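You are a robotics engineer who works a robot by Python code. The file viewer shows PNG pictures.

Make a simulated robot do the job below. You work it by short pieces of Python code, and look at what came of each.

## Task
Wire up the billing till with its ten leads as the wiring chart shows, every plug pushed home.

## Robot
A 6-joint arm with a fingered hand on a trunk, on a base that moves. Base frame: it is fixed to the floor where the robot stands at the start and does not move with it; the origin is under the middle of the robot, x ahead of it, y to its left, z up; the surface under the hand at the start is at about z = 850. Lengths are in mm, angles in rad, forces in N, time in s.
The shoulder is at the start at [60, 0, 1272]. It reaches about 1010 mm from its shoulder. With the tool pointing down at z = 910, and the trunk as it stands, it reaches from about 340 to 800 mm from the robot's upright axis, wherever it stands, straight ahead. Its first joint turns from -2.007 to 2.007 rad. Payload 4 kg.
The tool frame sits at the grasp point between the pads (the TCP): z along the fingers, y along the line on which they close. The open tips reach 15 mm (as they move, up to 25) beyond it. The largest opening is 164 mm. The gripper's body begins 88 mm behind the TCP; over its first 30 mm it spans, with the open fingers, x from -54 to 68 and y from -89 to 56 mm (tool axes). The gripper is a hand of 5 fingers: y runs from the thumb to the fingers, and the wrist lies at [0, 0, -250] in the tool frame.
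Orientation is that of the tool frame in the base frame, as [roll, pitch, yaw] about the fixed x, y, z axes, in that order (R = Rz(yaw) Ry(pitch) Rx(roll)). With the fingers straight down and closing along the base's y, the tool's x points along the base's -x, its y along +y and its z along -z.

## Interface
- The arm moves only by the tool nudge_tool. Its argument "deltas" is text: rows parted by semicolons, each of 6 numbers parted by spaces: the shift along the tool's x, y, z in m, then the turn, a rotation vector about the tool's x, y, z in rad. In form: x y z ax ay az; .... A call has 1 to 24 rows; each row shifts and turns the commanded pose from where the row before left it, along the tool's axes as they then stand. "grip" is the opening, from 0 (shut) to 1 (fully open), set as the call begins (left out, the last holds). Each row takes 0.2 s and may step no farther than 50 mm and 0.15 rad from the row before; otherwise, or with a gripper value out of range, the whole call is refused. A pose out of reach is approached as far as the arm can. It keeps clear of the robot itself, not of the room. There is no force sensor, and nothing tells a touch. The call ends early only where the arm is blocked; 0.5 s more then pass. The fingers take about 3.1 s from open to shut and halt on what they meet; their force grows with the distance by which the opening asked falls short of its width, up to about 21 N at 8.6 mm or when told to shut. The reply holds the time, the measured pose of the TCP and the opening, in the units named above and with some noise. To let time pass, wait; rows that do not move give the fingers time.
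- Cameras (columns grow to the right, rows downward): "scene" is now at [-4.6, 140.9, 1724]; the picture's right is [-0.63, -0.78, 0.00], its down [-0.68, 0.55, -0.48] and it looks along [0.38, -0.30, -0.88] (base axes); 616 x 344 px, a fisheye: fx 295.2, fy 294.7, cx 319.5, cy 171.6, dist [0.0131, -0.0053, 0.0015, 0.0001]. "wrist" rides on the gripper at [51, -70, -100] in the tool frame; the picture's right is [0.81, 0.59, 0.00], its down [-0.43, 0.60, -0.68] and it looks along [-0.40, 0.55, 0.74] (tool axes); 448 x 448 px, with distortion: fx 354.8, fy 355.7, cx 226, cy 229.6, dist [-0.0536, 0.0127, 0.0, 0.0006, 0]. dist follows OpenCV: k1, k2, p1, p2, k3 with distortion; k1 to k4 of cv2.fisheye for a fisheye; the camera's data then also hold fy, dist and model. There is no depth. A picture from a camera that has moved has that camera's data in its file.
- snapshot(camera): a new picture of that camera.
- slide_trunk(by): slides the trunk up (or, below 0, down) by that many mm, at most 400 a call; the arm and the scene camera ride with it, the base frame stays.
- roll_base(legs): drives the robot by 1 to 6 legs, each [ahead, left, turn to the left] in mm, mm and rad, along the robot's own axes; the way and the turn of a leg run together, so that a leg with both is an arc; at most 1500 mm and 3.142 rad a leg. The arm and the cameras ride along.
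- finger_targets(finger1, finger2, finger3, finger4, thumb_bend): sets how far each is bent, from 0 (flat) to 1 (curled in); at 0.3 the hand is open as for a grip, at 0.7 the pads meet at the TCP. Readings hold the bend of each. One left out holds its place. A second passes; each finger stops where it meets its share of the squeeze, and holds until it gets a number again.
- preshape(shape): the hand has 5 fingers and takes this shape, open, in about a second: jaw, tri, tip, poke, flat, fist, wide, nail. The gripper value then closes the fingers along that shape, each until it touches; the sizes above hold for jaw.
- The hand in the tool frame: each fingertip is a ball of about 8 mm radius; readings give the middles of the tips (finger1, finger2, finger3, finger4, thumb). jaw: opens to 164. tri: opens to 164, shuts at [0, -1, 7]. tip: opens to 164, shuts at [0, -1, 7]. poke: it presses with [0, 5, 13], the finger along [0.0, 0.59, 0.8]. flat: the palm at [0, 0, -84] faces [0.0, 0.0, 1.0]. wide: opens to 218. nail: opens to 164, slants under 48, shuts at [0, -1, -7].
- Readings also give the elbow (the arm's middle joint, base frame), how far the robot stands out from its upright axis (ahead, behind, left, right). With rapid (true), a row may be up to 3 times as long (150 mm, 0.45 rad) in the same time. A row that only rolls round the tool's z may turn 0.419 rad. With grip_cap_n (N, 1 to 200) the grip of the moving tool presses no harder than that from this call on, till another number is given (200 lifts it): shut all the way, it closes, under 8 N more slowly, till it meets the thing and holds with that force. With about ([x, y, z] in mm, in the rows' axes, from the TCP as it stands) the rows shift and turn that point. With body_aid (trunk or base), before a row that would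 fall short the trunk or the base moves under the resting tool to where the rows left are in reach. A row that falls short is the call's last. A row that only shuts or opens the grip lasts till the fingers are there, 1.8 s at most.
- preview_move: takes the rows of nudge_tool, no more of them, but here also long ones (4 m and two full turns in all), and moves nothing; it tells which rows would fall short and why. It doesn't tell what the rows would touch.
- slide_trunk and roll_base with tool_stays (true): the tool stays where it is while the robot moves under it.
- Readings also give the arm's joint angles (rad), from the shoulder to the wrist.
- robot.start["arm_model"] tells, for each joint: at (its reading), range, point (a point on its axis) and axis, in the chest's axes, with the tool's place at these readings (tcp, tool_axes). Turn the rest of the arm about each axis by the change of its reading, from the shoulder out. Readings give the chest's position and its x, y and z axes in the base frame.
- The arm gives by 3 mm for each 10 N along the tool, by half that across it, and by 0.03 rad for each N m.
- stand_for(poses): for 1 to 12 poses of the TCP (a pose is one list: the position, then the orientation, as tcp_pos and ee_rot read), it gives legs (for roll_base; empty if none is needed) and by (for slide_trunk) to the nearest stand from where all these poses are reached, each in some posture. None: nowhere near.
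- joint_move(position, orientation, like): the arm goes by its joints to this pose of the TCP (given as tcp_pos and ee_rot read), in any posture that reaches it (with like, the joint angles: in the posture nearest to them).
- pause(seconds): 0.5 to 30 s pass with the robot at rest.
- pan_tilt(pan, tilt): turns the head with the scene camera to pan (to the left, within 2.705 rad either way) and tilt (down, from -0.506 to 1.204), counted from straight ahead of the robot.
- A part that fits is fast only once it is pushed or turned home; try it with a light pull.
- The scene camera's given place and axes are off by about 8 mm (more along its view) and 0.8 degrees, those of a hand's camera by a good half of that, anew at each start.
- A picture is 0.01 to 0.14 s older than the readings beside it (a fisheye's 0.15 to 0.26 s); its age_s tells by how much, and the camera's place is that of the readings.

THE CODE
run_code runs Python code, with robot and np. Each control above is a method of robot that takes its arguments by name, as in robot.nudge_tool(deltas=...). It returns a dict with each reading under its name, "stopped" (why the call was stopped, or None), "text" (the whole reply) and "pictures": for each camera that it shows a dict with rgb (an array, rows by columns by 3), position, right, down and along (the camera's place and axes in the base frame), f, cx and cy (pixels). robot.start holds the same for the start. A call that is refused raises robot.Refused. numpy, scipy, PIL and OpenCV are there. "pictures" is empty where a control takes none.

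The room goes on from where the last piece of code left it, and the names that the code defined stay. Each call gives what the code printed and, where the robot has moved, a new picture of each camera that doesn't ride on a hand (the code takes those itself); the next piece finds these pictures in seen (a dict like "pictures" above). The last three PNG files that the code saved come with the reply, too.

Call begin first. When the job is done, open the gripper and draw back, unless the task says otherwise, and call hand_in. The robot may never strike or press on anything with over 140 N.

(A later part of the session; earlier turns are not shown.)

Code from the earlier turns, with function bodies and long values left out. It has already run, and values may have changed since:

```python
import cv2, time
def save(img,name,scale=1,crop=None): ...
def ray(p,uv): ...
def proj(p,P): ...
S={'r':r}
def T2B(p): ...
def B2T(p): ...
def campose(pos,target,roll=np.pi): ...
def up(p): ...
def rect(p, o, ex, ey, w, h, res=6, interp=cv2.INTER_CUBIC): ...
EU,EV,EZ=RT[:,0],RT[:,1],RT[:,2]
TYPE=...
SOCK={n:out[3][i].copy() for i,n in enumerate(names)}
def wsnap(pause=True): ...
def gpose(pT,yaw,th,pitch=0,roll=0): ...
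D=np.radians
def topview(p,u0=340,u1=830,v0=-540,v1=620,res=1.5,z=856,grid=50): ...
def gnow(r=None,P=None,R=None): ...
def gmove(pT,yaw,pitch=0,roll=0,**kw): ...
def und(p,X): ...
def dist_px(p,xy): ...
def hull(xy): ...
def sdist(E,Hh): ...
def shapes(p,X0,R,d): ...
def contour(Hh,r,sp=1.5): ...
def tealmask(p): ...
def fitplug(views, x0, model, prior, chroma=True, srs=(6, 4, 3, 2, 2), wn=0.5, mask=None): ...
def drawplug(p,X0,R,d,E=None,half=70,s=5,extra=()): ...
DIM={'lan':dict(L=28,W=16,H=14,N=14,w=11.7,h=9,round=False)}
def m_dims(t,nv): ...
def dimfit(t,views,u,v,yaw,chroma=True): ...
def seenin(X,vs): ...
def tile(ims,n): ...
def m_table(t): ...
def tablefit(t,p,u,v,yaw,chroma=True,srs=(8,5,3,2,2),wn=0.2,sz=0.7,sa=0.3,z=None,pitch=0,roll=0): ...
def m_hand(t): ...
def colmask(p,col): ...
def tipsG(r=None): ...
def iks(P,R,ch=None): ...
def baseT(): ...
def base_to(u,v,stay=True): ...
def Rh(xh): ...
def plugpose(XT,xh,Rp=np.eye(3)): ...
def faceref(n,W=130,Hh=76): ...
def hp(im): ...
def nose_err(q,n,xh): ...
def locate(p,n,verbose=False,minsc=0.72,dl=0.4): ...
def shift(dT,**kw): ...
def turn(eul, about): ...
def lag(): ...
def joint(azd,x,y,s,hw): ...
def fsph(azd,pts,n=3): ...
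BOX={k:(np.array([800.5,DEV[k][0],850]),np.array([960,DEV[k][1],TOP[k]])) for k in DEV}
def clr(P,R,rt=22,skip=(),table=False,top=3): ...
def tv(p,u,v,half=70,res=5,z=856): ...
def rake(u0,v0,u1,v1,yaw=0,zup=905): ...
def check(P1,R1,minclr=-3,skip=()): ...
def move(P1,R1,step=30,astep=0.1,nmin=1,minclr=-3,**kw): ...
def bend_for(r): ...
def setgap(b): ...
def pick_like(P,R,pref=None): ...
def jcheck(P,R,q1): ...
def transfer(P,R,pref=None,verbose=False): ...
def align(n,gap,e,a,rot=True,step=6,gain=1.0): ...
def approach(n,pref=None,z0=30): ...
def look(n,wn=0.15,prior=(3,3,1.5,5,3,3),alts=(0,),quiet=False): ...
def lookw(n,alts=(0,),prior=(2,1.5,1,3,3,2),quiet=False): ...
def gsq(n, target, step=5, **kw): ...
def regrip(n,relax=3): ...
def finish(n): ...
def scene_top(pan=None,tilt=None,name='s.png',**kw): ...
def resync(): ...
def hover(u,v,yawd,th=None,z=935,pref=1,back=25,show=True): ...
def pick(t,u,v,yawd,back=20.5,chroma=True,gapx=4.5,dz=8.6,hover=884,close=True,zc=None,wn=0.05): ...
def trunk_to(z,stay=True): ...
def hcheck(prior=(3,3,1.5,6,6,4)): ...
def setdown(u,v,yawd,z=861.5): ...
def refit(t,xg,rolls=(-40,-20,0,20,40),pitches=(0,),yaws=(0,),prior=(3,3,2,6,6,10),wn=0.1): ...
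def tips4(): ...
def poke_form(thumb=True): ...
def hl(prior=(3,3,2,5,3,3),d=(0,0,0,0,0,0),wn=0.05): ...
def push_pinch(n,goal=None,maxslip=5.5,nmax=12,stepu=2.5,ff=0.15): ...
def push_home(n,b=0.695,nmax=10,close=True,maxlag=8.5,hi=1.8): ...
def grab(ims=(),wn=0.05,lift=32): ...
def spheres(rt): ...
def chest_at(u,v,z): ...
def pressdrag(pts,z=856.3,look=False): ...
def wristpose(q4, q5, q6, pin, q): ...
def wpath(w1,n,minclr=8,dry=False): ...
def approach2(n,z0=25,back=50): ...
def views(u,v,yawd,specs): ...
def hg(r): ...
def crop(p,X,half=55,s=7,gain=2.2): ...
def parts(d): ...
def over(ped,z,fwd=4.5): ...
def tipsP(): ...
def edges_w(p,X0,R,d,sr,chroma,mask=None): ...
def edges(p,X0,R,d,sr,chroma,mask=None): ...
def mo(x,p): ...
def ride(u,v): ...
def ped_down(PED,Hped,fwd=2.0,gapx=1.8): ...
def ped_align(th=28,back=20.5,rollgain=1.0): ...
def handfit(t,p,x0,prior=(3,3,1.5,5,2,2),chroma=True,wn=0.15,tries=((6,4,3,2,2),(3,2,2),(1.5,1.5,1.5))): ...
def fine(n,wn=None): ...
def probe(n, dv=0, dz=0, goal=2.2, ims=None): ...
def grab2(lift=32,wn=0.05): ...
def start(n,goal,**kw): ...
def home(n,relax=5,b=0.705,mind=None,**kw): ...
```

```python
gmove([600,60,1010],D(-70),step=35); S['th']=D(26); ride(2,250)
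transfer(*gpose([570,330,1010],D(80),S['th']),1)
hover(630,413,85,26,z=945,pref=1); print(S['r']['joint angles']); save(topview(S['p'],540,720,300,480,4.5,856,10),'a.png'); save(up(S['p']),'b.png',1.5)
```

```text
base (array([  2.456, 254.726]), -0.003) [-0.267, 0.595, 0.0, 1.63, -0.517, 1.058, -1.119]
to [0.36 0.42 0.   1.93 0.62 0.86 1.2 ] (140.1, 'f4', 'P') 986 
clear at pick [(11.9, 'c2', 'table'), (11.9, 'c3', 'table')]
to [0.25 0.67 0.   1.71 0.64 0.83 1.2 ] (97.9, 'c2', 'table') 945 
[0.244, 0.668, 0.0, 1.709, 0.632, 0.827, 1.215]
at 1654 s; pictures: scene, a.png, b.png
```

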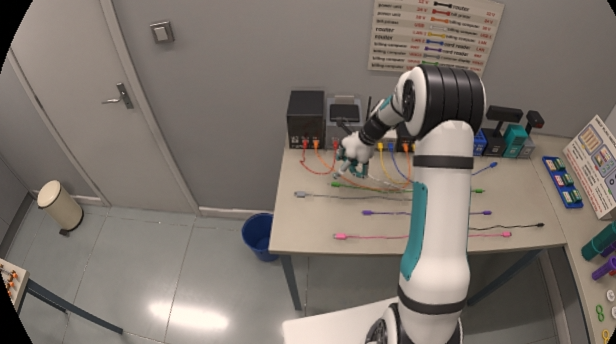

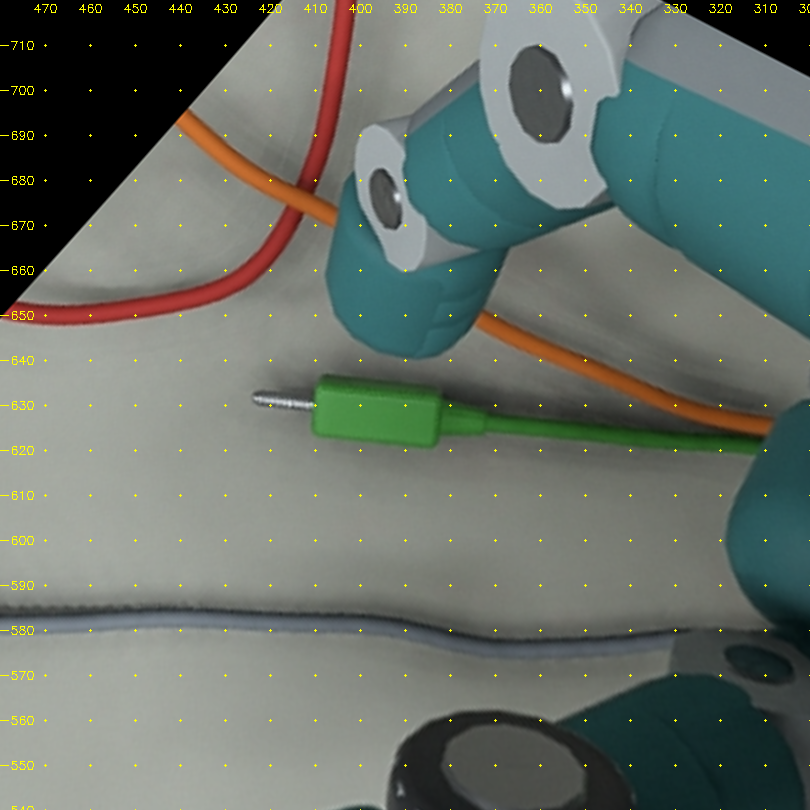

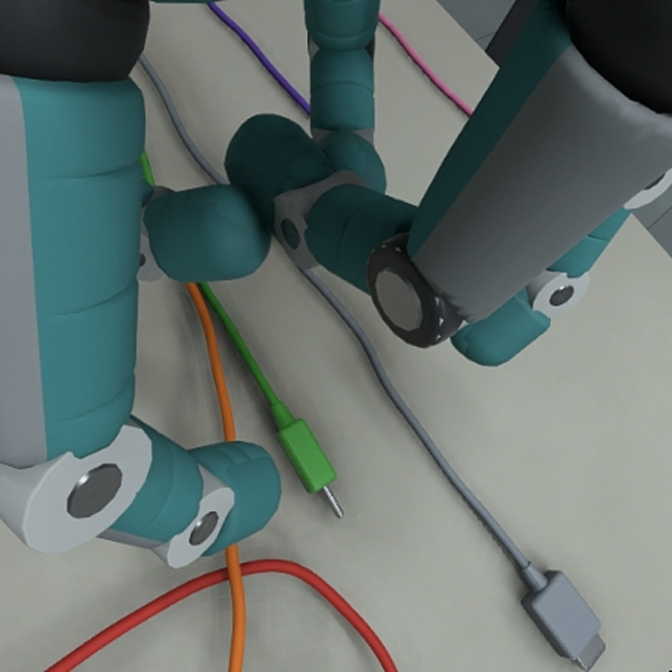

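```python
def mosaic(ps,u0,u1,v0,v1,res=2.6,grid=20):
    acc=None
    for p in ps:
        im=rect(p,T2B([(u0+u1)/2,(v0+v1)/2,855]),-EV,-EU,v1-v0,u1-u0,res).astype(np.float32)
        q=dict(p); q['rgb']=HANDMASK; w=rect(q,T2B([(u0+u1)/2,(v0+v1)/2,855]),-EV,-EU,v1-v0,u1-u0,res,cv2.INTER_LINEAR).astype(np.float32)
        if acc is None: acc=np.zeros_like(im); W=np.zeros(im.shape[:2],np.float32)
        k=w>W; acc[k]=im[k]; W[k]=w[k]
    im=acc.astype(np.uint8).copy()
    for u in range(int(np.ceil(u0/grid))*grid,int(u1),grid):
        y=int((u1-u)*res); cv2.putText(im,str(u),(4,y+4),0,0.4,(255,255,0),1)
        for v in range(int(np.ceil(v0/grid))*grid,int(v1),grid): cv2.circle(im,(int((v1-v)*res),y),1,(255,255,0),-1)
    for v in range(int(np.ceil(v0/grid))*grid,int(v1),grid): cv2.putText(im,str(v),(int((v1-v)*res)-12,12),0,0.35,(255,255,0),1)
    return im
mk=np.zeros((448,448),np.uint8); cv2.fillPoly(mk,[np.array([[0,335],[130,385],[195,350],[195,290],[230,245],[330,252],[380,215],[447,130],[447,447],[0,447]])],255)
mk=mk[::-1,::-1].copy(); HANDMASK=np.clip(cv2.distanceTransform(np.pad(mk,1),cv2.DIST_L2,3)[1:-1,1:-1]*2,0,255).astype(np.uint8)
ps=[]
for v in (250,160,70,-20):
    gmove([640,v,985],D(85),step=35); ps.append(wsnap())
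save(mosaic(ps,500,720,-20,420,3.6),'a.png')
```

```text
at 1661 s; pictures: scene, a.png
```

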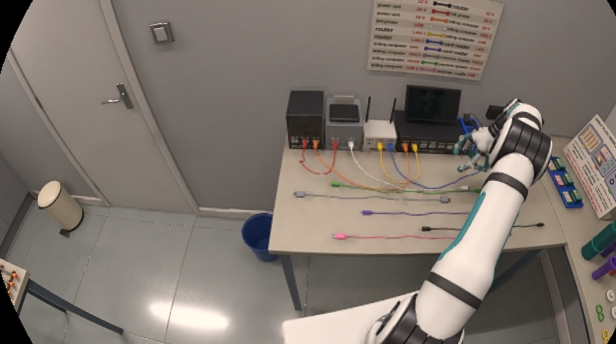

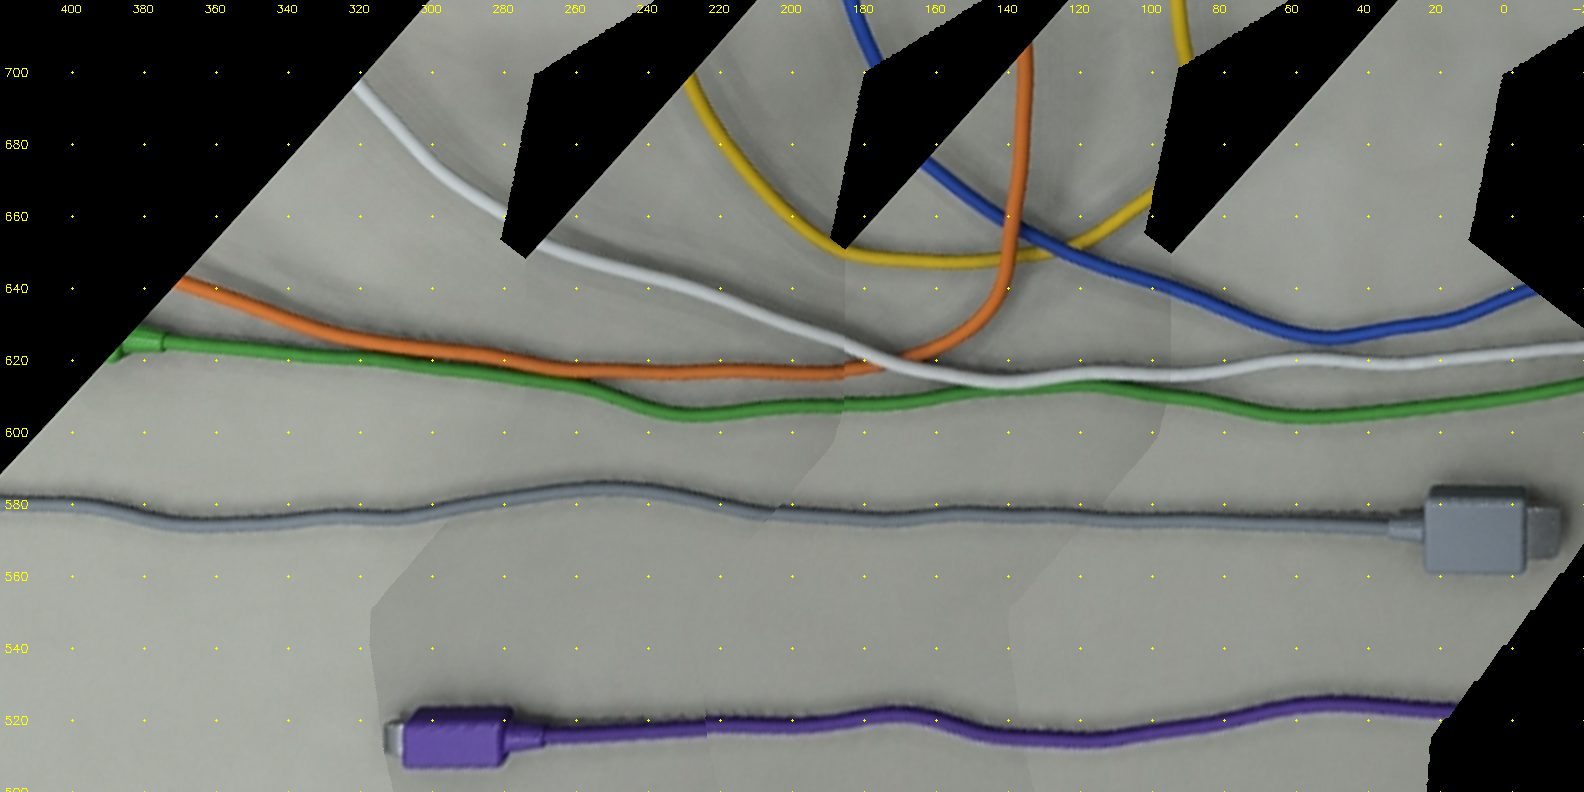

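```python
th0=S['th']
for n in ('SSND','NUSB','DVID','KPAY','KLAN','CU2'):
  for th in (24,28,32,36):
    S['th']=D(th); P,R=plugpose(SOCK[n]+[-4.5,0,0],np.array([11,0,-2,0,0,0])); P2,R2=gpose(SOCK[n]+[-27,0,0],0,S['th'])
    print(n,th,[c for c in clr(P,R,14,top=8) if c[1] in('cam','palm','th')][:2],[c for c in clr(P2,R2,14,top=8) if c[1] in('cam','palm','th')][:1])
S['th']=th0
gmove([580,0,1010],D(80),step=35); ride(2,-150); gmove([560,0,1010],D(80),step=35); scene_top(u0=300,u1=900,v0=-800,v1=100)
```

```text
SSND 24 [(-17.0, 'cam', 'scanhead'), (3.4, 'th', 'S')] [(-17.0, 'cam', 'scanhead')]
SSND 28 [(-17.0, 'cam', 'scanhead'), (7.2, 'th', 'S')] [(-8.7, 'cam', 'scanhead')]
SSND 32 [(-11.0, 'cam', 'scanhead'), (10.9, 'th', 'S')] [(0.5, 'cam', 'scanhead')]
SSND 36 [(-1.8, 'cam', 'scanhead'), (14.6, 'th', 'S')] [(9.7, 'cam', 'scanhead')]
NUSB 24 [(-4.7, 'th', 'scanhead'), (2.7, 'cam', 'scanhead')] [(6.8, 'th', 'scanhead')]
NUSB 28 [(2.6, 'th', 'scanhead'), (10.0, 'cam', 'scanhead')] [(11.8, 'cam', 'scanhead')]
NUSB 32 [(9.8, 'th', 'scanhead'), (11.3, 'cam', 'scanhead')] [(15.5, 'cam', 'scanhead')]
NUSB 36 [(14.3, 'cam', 'scanhead'), (16.9, 'th', 'scanhead')] [(21.0, 'cam', 'scanhead')]
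DVID 24 [(11.0, 'cam', 'disphead'), (14.8, 'th', 'D')] [(21.6, 'th', 'D')]
DVID 28 [(17.0, 'th', 'D'), (20.2, 'cam', 'disphead')] [(24.7, 'th', 'D')]
DVID 32 [(19.4, 'th', 'D'), (27.7, 'cam', 'S')] [(27.7, 'th', 'D')]
DVID 36 [(21.8, 'th', 'D'), (31.6, 'cam', 'S')] [(30.6, 'th', 'D')]
KPAY 24 [(11.3, 'th', 'K'), (11.4, 'cam', 'disphead')] [(19.4, 'th', 'K')]
KPAY 28 [(13.9, 'th', 'K'), (20.6, 'cam', 'disphead')] [(22.7, 'th', 'K')]
KPAY 32 [(16.7, 'th', 'K'), (29.8, 'cam', 'disphead')] [(26.0, 'th', 'K')]
KPAY 36 [(19.4, 'th', 'K'), (36.4, 'th', 'D')] [(29.2, 'th', 'K')]
KLAN 24 [(11.2, 'th', 'K'), (11.4, 'cam', 'disphead')] [(19.3, 'th', 'K')]
KLAN 28 [(13.9, 'th', 'K'), (20.6, 'cam', 'disphead')] [(22.6, 'th', 'K')]
KLAN 32 [(16.6, 'th', 'K'), (29.8, 'cam', 'disphead')] [(25.9, 'th', 'K')]
KLAN 36 [(19.4, 'th', 'K'), (34.5, 'th', 'C')] [(29.1, 'th', 'K')]
CU2 24 [(11.7, 'th', 'C'), (31.6, 'th', 'K')] [(19.7, 'th', 'C')]
CU2 28 [(14.3, 'th', 'C'), (33.1, 'th', 'K')] [(23.0, 'th', 'C')]
CU2 32 [(17.0, 'th', 'C'), (34.7, 'th', 'K')] [(26.2, 'th', 'C')]
CU2 36 [(19.8, 'th', 'C'), (36.5, 'th', 'K')] [(29.4, 'th', 'C')]
base (array([   5.219, -150.59 ]), 0.0) [0.902, 0.742, 0.0, 1.384, 0.415, 1.267, 0.913]
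at 1670 s; pictures: scene, s.png
```

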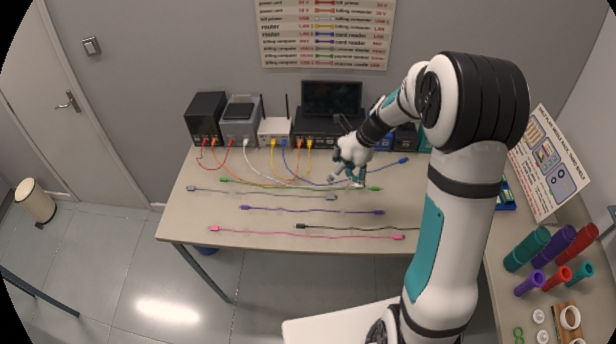

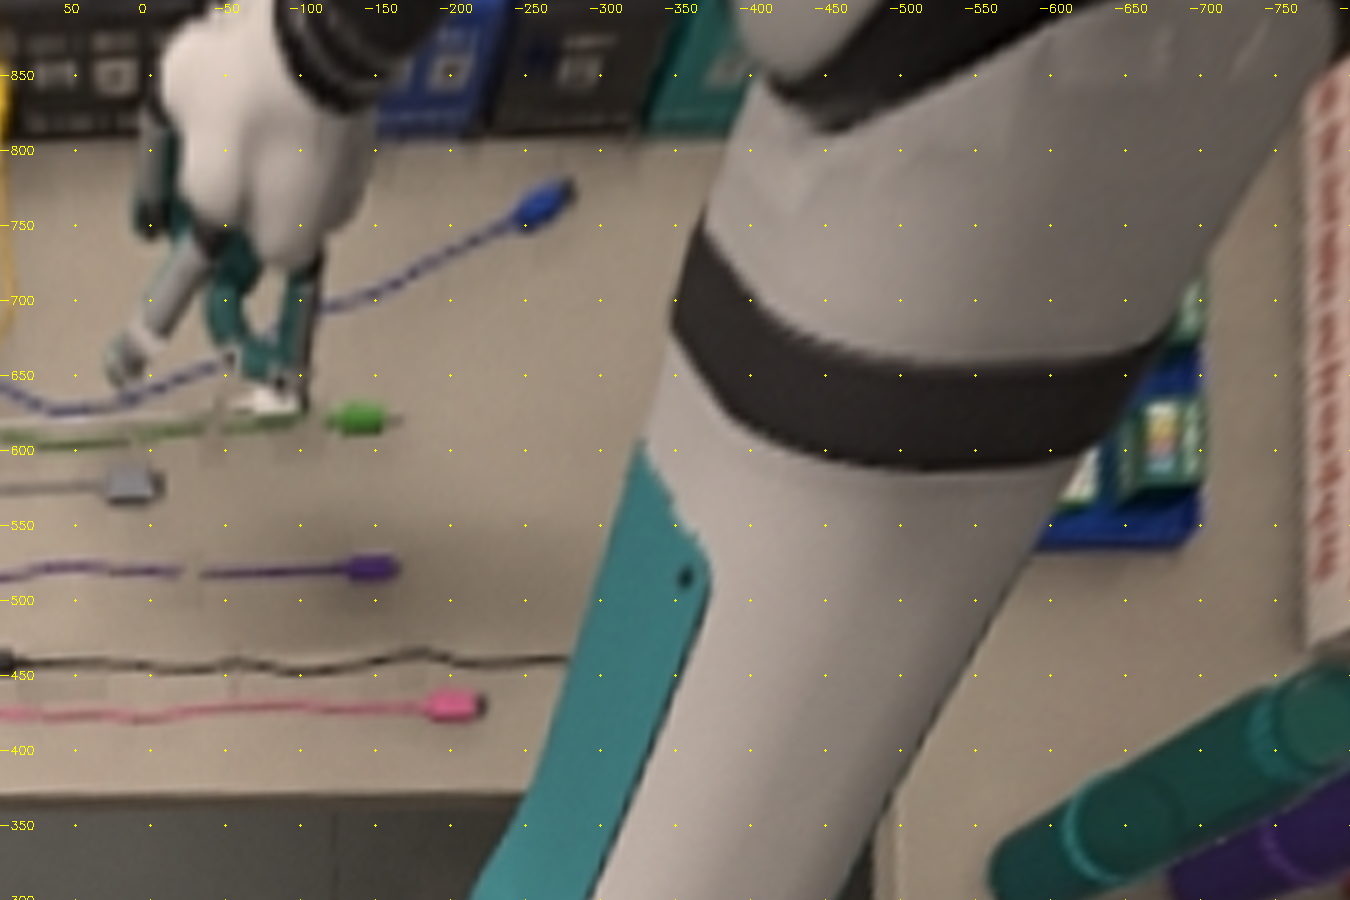

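```python
ps=[]
for pos in ([640,-370,1130],[740,-330,1190],[700,-480,1150]):
    P,R=campose(T2B(pos),T2B([830,-435,1020])); print(gnow(P=P,R=R),clr(P,R,38,top=2),[s.round(2).tolist() for s in iks(P,R)])
```

```text
(array([ 620.682, -580.63 , 1054.899]), array([-169.289,   40.389,   14.306])) [(127.7, 'c2', 'scanhead'), (159.6, 'f1', 'tray')] [[0.93, 0.69, 0.0, 1.32, 0.05, 0.81, -0.75]]
(array([ 666.12 , -571.732, 1078.197]), array([151.351,  23.153,  -2.226])) [(104.5, 'c2', 'scanhead'), (109.6, 'f1', 'scanhead')] []
(array([ 648.765, -633.742, 1048.985]), array([-137.98 ,   29.205,    2.698])) [(142.6, 'c2', 'scanhead'), (156.7, 'c3', 'scanhead')] []
at 1670 s; pictures: none, as the robot has not moved
```

```python
CP=[]
for pos in ([640,-370,1130],[740,-330,1190],[700,-480,1150]):
    P,R=campose(pos,[830,-435,1020]); CP.append((P,R)); print(gnow(P=P,R=R),clr(P,R,38,top=2),[s.round(2).tolist() for s in iks(P,R)])
print(S['r']['joint angles'])
```

```text
(array([ 745.037, -409.02 , 1054.899]), array([-154.965,   40.389,   14.306])) [(16.6, 'c3', 'scanhead'), (33.1, 'f4', 'scanhead')] [[0.63, 0.76, 0.0, 1.21, 0.02, 0.85, -0.69]]
(array([ 786.86 , -389.158, 1078.197]), array([165.675,  23.153,  -2.226])) [(9.6, 'f4', 'scanhead'), (20.1, 'c2', 'disphead')] []
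(array([ 785.387, -453.533, 1048.985]), array([-123.656,   29.205,    2.698])) [(-3.7, 'f4', 'scanhead'), (-2.1, 'c3', 'scanhead')] []
[0.209, 0.384, 0.0, 1.977, 0.648, 0.791, 1.318]
at 1670 s; pictures: none, as the robot has not moved
```

```python
gmove([560,-200,1020],D(80),step=35); transfer(*gpose([570,-200,1020],D(-86),S['th']),1); trunk_to(1300); resync()
SV=[]
for u,v,z,yw in ((700,-340,1160,-50),(760,-330,1170,-60),(720,-440,1160,-20)):
    gmove([u-60,v,z],D(yw),step=35); gmove([u,v,z],D(yw),step=30); SV.append(wsnap())
def boxdraw(p,b,s=1.4):
    lo,hi=BOX[b]; im=cv2.resize(up(p),None,fx=s,fy=s,interpolation=cv2.INTER_CUBIC); C=np.array([[x,y,z] for x in(lo[0],hi[0]) for y in(lo[1],hi[1]) for z in(lo[2],hi[2])])
    uv=(447.5-proj(p,np.array([T2B(c) for c in C])))*s
    for i in range(8):
        for j in range(i):
            if bin(i^j).count('1')==1: cv2.line(im,tuple(uv[i].astype(int)),tuple(uv[j].astype(int)),(255,255,0),1,cv2.LINE_AA)
    return im
save(np.hstack([boxdraw(p,'scanhead') for p in SV]),'a.png')
```

```text
to [ 0.15  0.42  0.    1.89 -0.58  0.93 -1.16] (162.4, 'c2', 'table') 995 
Traceback (most recent call last):
  File "code223", line 4, in <module>
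    gmove([u-60,v,z],D(yw),step=35); gmove([u,v,z],D(yw),step=30); SV.append(wsnap())
    ~~~~~^^^^^^^^^^^^^^^^^^^^^^^^^^
  File "code31", line 8, in gmove
    P,R=gpose(pT,yaw,S['th'],pitch,roll); return move(P,R,**kw)
                                                 ~~~~^^^^^^^^^^
  File "code66", line 10, in move
    P1=np.array(P1,float); check(P1,R1,minclr,S.get('skip',()))
                           ~~~~~^^^^^^^^^^^^^^^^^^^^^^^^^^^^^^^
  File "code66", line 7, in check
    assert e<1e-3 and np.abs(q2-q).max()<0.9 and abs(q2[5])<1.405 and abs(q2[6])<2.99 and q2[3]>0.15,('reach',t,q2,e); q=q2
           ^^^^^^^^^^^^^^^^^^^^^^^^^^^^^^^^^^^^^^^^^^^^^^^^^^^^^^^^^^^^^^^^^^^^^^^^^^^^^^^^^^^^^^^^^
AssertionError: ('reach', np.float64(0.8333333333333333), array([ 0.666,  0.511,  0.   ,  1.67 , -0.097,  0.505, -3.002]), np.float64(0.030421113098523994))
at 1686 s; pictures: scene
```

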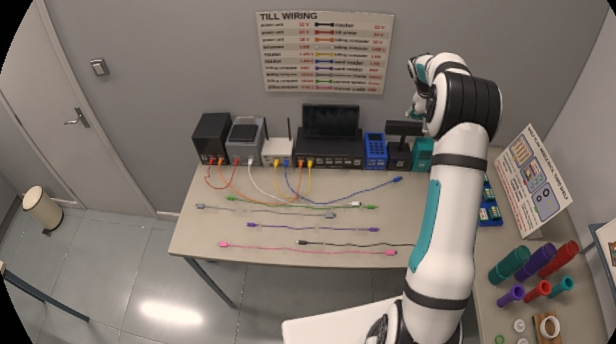

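```python
gmove([770,-420,1175],D(-45),step=30); SV.append(wsnap())
def boxdraw(p,b,s=1.4):
    lo,hi=BOX[b]; im=cv2.resize(up(p),None,fx=s,fy=s,interpolation=cv2.INTER_CUBIC); C=np.array([[x,y,z] for x in(lo[0],hi[0]) for y in(lo[1],hi[1]) for z in(lo[2],hi[2])])
    uv=(447.5-proj(p,np.array([T2B(c) for c in C])))*s
    for i in range(8):
        for j in range(i):
            if bin(i^j).count('1')==1: cv2.line(im,tuple(uv[i].astype(int)),tuple(uv[j].astype(int)),(255,255,0),1,cv2.LINE_AA)
    return im
save(np.hstack([boxdraw(p,'scanhead') for p in SV]),'a.png')
```

```text
at 1688 s; pictures: scene, a.png
```

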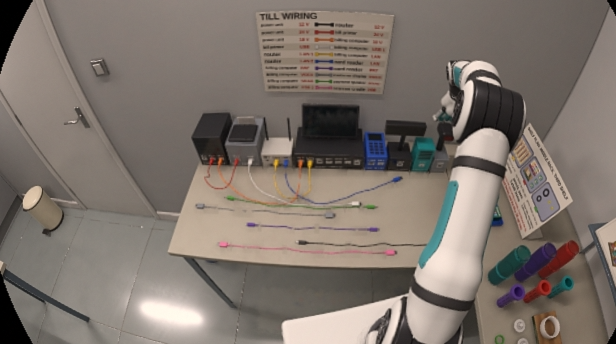

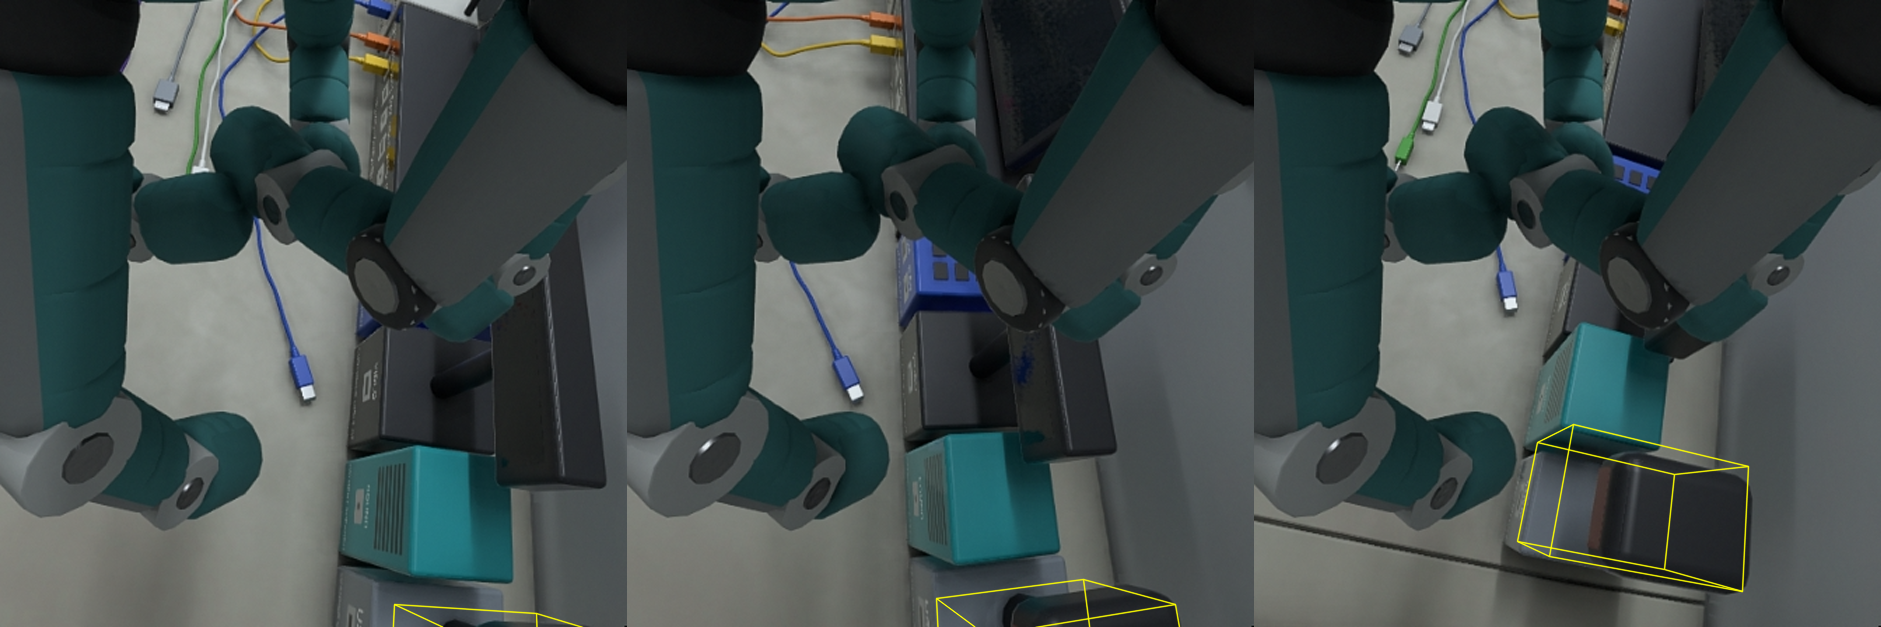

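```python
gmove([690,-440,1110],D(-45),step=30); SV.append(wsnap())
save(np.hstack([cv2.resize(up(p),None,fx=2,fy=2,interpolation=cv2.INTER_CUBIC) for p in SV[2:]]),'a.png')
```

```text
at 1690 s; pictures: scene, a.png
```

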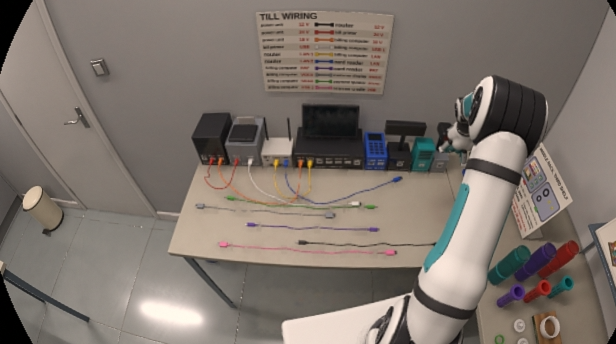

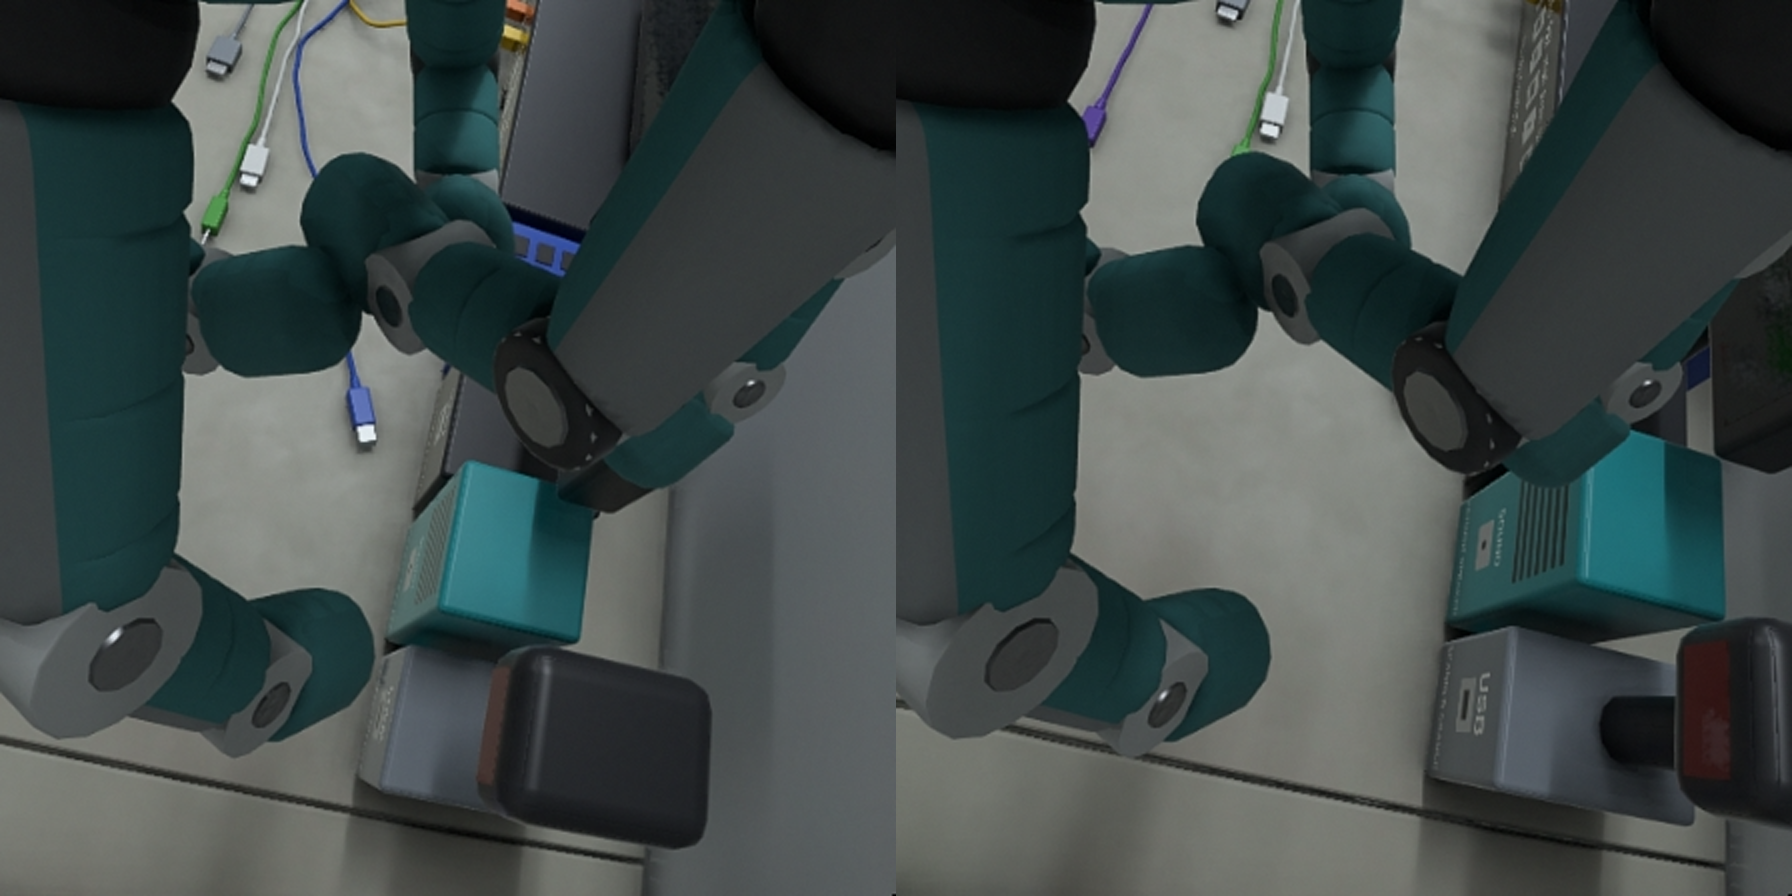

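```python
def tri2(obs):
    A=np.zeros((3,3));b=np.zeros(3)
    for p,(x,y) in obs:
        d=ray(p,(447.5-x/2,447.5-y/2)); d=d/np.linalg.norm(d); M=np.eye(3)-np.outer(d,d); A+=M; b+=M@p['position']
    X=np.linalg.solve(A,b); return B2T(X).round(0),[np.round(np.linalg.norm(proj(p,X)-(447.5-np.array(xy)/2)),1) for p,xy in obs]
for a_,b_ in (((492,672),(1683-896,650)),((478,783),(1683-896,775)),((512,668),(1729-896,643)),((496,789),(1729-896,780))):
    print(tri2([(SV[2],a_),(SV[3],b_)]))
print(tri2([(SV[2],(440,607)),(SV[3],(1583-896,580))]))
```

```text
(array([ 821., -431., 1028.]), [np.float64(0.6), np.float64(0.7)])
(array([ 823., -470., 1027.]), [np.float64(1.3), np.float64(1.6)])
(array([ 822., -430., 1048.]), [np.float64(0.7), np.float64(0.8)])
(array([ 823., -470., 1046.]), [np.float64(1.6), np.float64(2.0)])
(array([ 804., -405.,  993.]), [np.float64(0.4), np.float64(0.5)])
at 1690 s; pictures: none, as the robot has not moved
```

```python
BOX['scanhead']=(np.array([816,-480,1012]),np.array([900,-422,1066])); BOX['S'][1][2]=994
gmove([600,-300,1080],D(-70),step=35); trunk_to(1170); resync(); S['th']=D(27)
hover(615,-160,-91,27,z=930,pref=1); print(S['r']['joint angles'])
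```

```text
clear at pick [(10.9, 'c2', 'table'), (10.9, 'c3', 'table')]
to [ 0.04  0.7   0.    1.66 -0.56  0.98 -0.98] (81.9, 'c2', 'table') 930 
[0.035, 0.695, 0.0, 1.665, -0.562, 0.979, -0.977]
at 1699 s; pictures: scene, a.png
```

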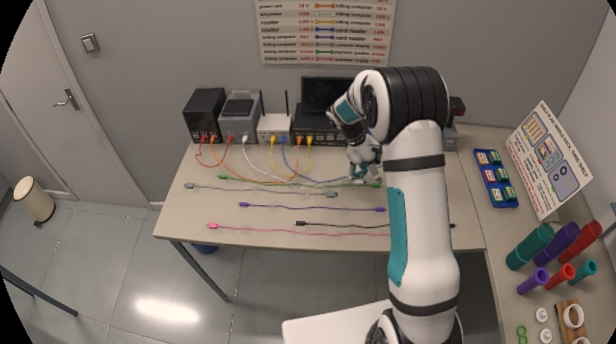

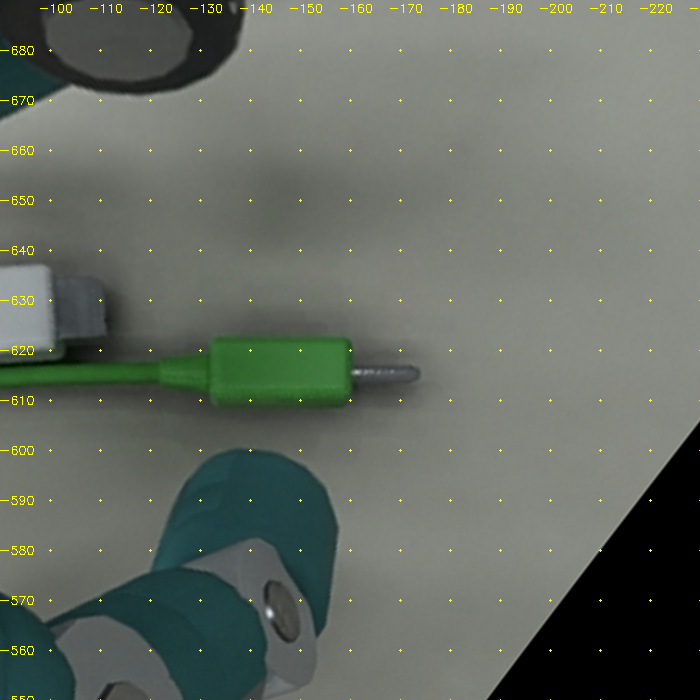

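```python
VS=views(615.5,-160,-90,[(0,30,-6,888),(0,70,-15,895),(45,35,-6,892),(-35,35,-6,892)])
x,ims=dimfit('snd',VS,615.5,-160,-90,True); save(tile(ims,4),'a.png')
```

```text
[ 616.06  -159.532  854.043  -90.305   27.874   11.511   12.061   14.563
    3.389    3.5  ] table 848.0127881923595 (474, 0.163)
[[-0.0, -0.3, -0.1], [-0.3, -0.3, 0.0], [-0.5, 0.4, -0.1], [0.9, 0.2, 0.1]]
at 1709 s; pictures: scene, a.png
```

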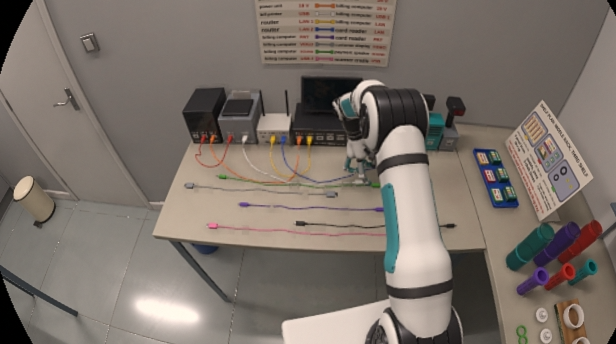

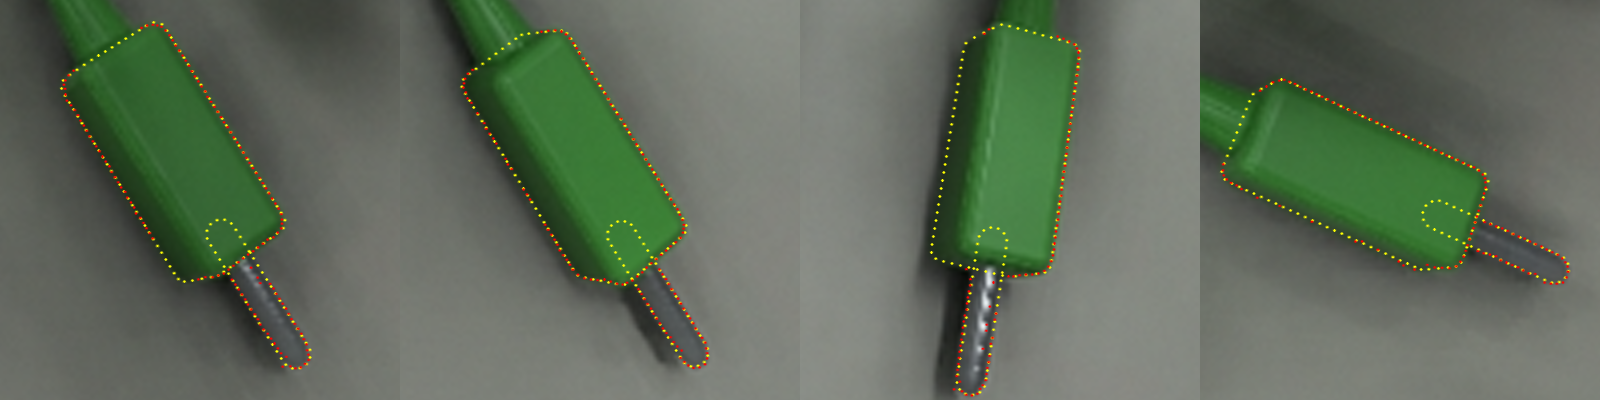

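```python
DIM['snd'].update(L=27.46,W=11.55,H=11.55,N=14.3,w=3.4,h=3.4)
pick('snd',616,-159.5,-90.3,back=20.5,dz=8.3,gapx=2.2,close=False,wn=0.3); x_=S['xh']; print(gnow()[0])
if abs(x_[1])<1.5 and abs(x_[0]-20.5)<2.5: grab2(lift=18,wn=0.3)
```

```text
table [ 615.7 -159.2  856.   -90.3   -0.     0.1] (121, 0.163)
low [ 19.7   0.5 -15.8   0.2   0.   -0. ] (110, 0.159, 54)
down 859.0 [20.1 -1.9 -2.3 -0.3  0.  -0. ] (132, 0.15, 69) [[0.9, -18.1, 1.5], [0.4, 17.2, 0.6]]
[ 616.621 -138.779  859.874]
at 1716 s; pictures: scene, b.png
```

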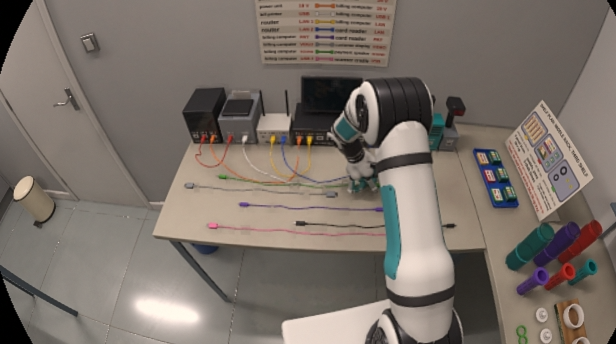

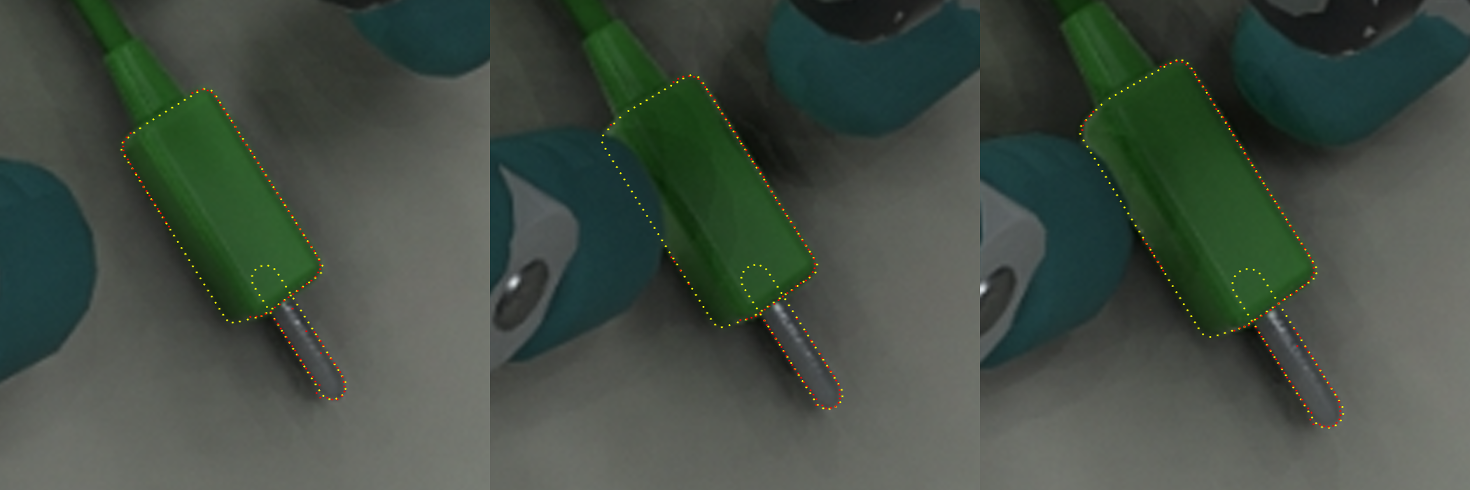

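```python
shift([-1.3,0,0],step=2); S['xh'][1]+=1.3; grab2(lift=18,wn=0.3)
```

```text
refit [ 15.5  -1.3  -3.2 -10.1   3.1  -3.4] (114, 0.109, 55) [[-7.3, -7.4, 3.1], [-2.0, 14.8, 0.4]]
[[-21.7, -10.3, 4.5], [-20.3, 12.6, 3.3]]
at 1723 s; pictures: scene, a.png
```

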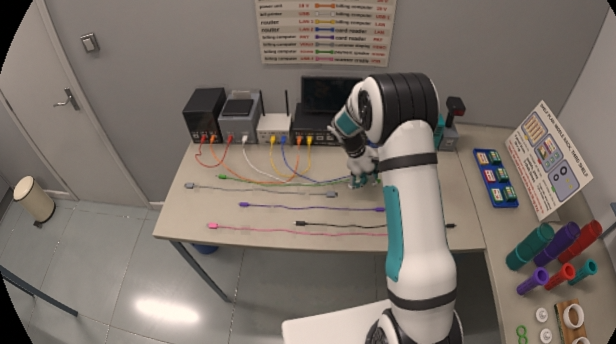

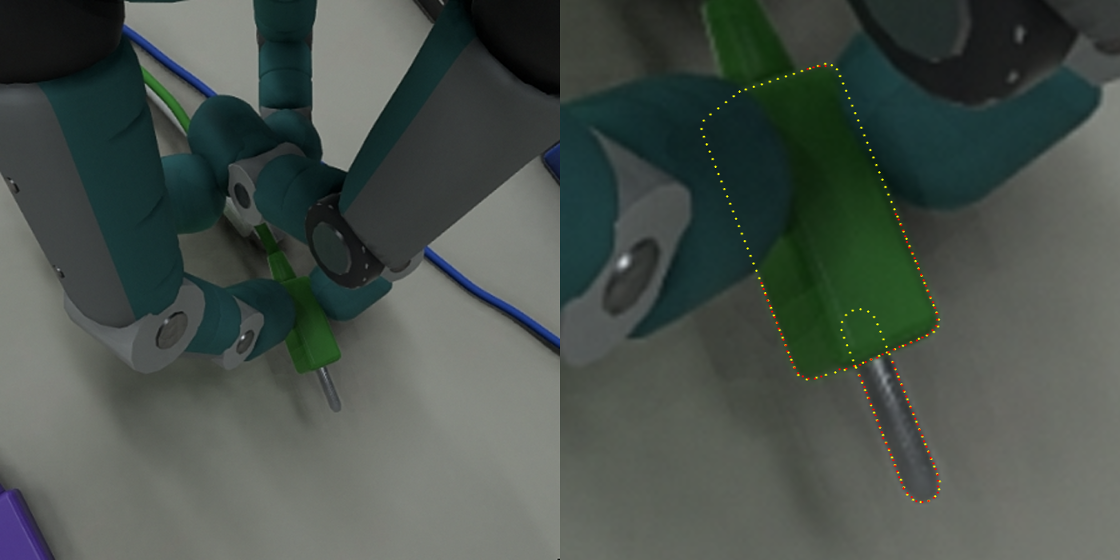

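```python
gmove([600,-200,886],D(-82),step=10); gmove([592,-340,886],D(-80),step=12); hl(wn=0.3); scene_top()
```

```text
hand [ 15.7  -1.7  -3.3 -11.1   3.   -3.9] (0.141, 55) [[-7.3, -7.4, 3.1], [-2.0, 14.8, 0.4]] tips over centre 4.0 gap 23.0 z 887.0
at 1729 s; pictures: scene, s.png
```

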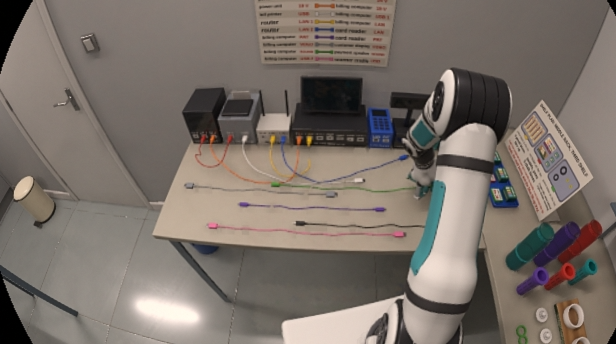

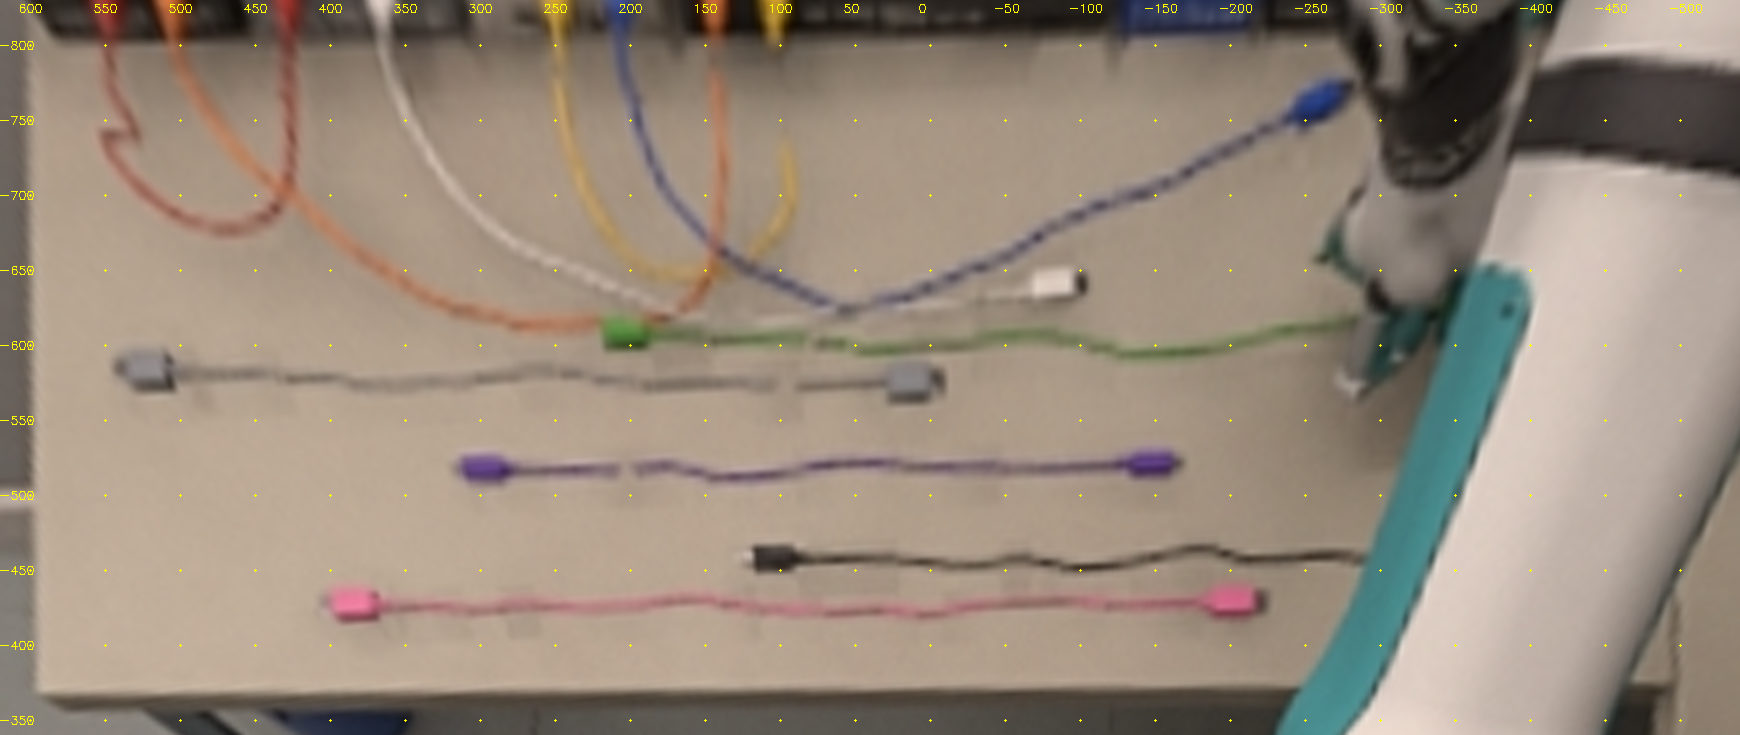

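```python
BOX['tray']=(np.array([530,-705,850]),np.array([760,-565,900]))
gmove([595,-470,900],D(-80),step=12); gmove([595,-520,940],D(-80),step=12); gmove([595,-565,945],D(-80),step=10); hl(wn=0.3); save(up(S['p']),'a.png',1.2); scene_top()
```

```text
hand [ 15.8  -1.9  -2.8 -11.3   2.9  -3.5] (0.139, 58) [[-7.3, -7.4, 3.1], [-2.0, 14.8, 0.4]] tips over centre 3.6 gap 23.0 z 944.1
at 1736 s; pictures: scene, a.png, s.png
```

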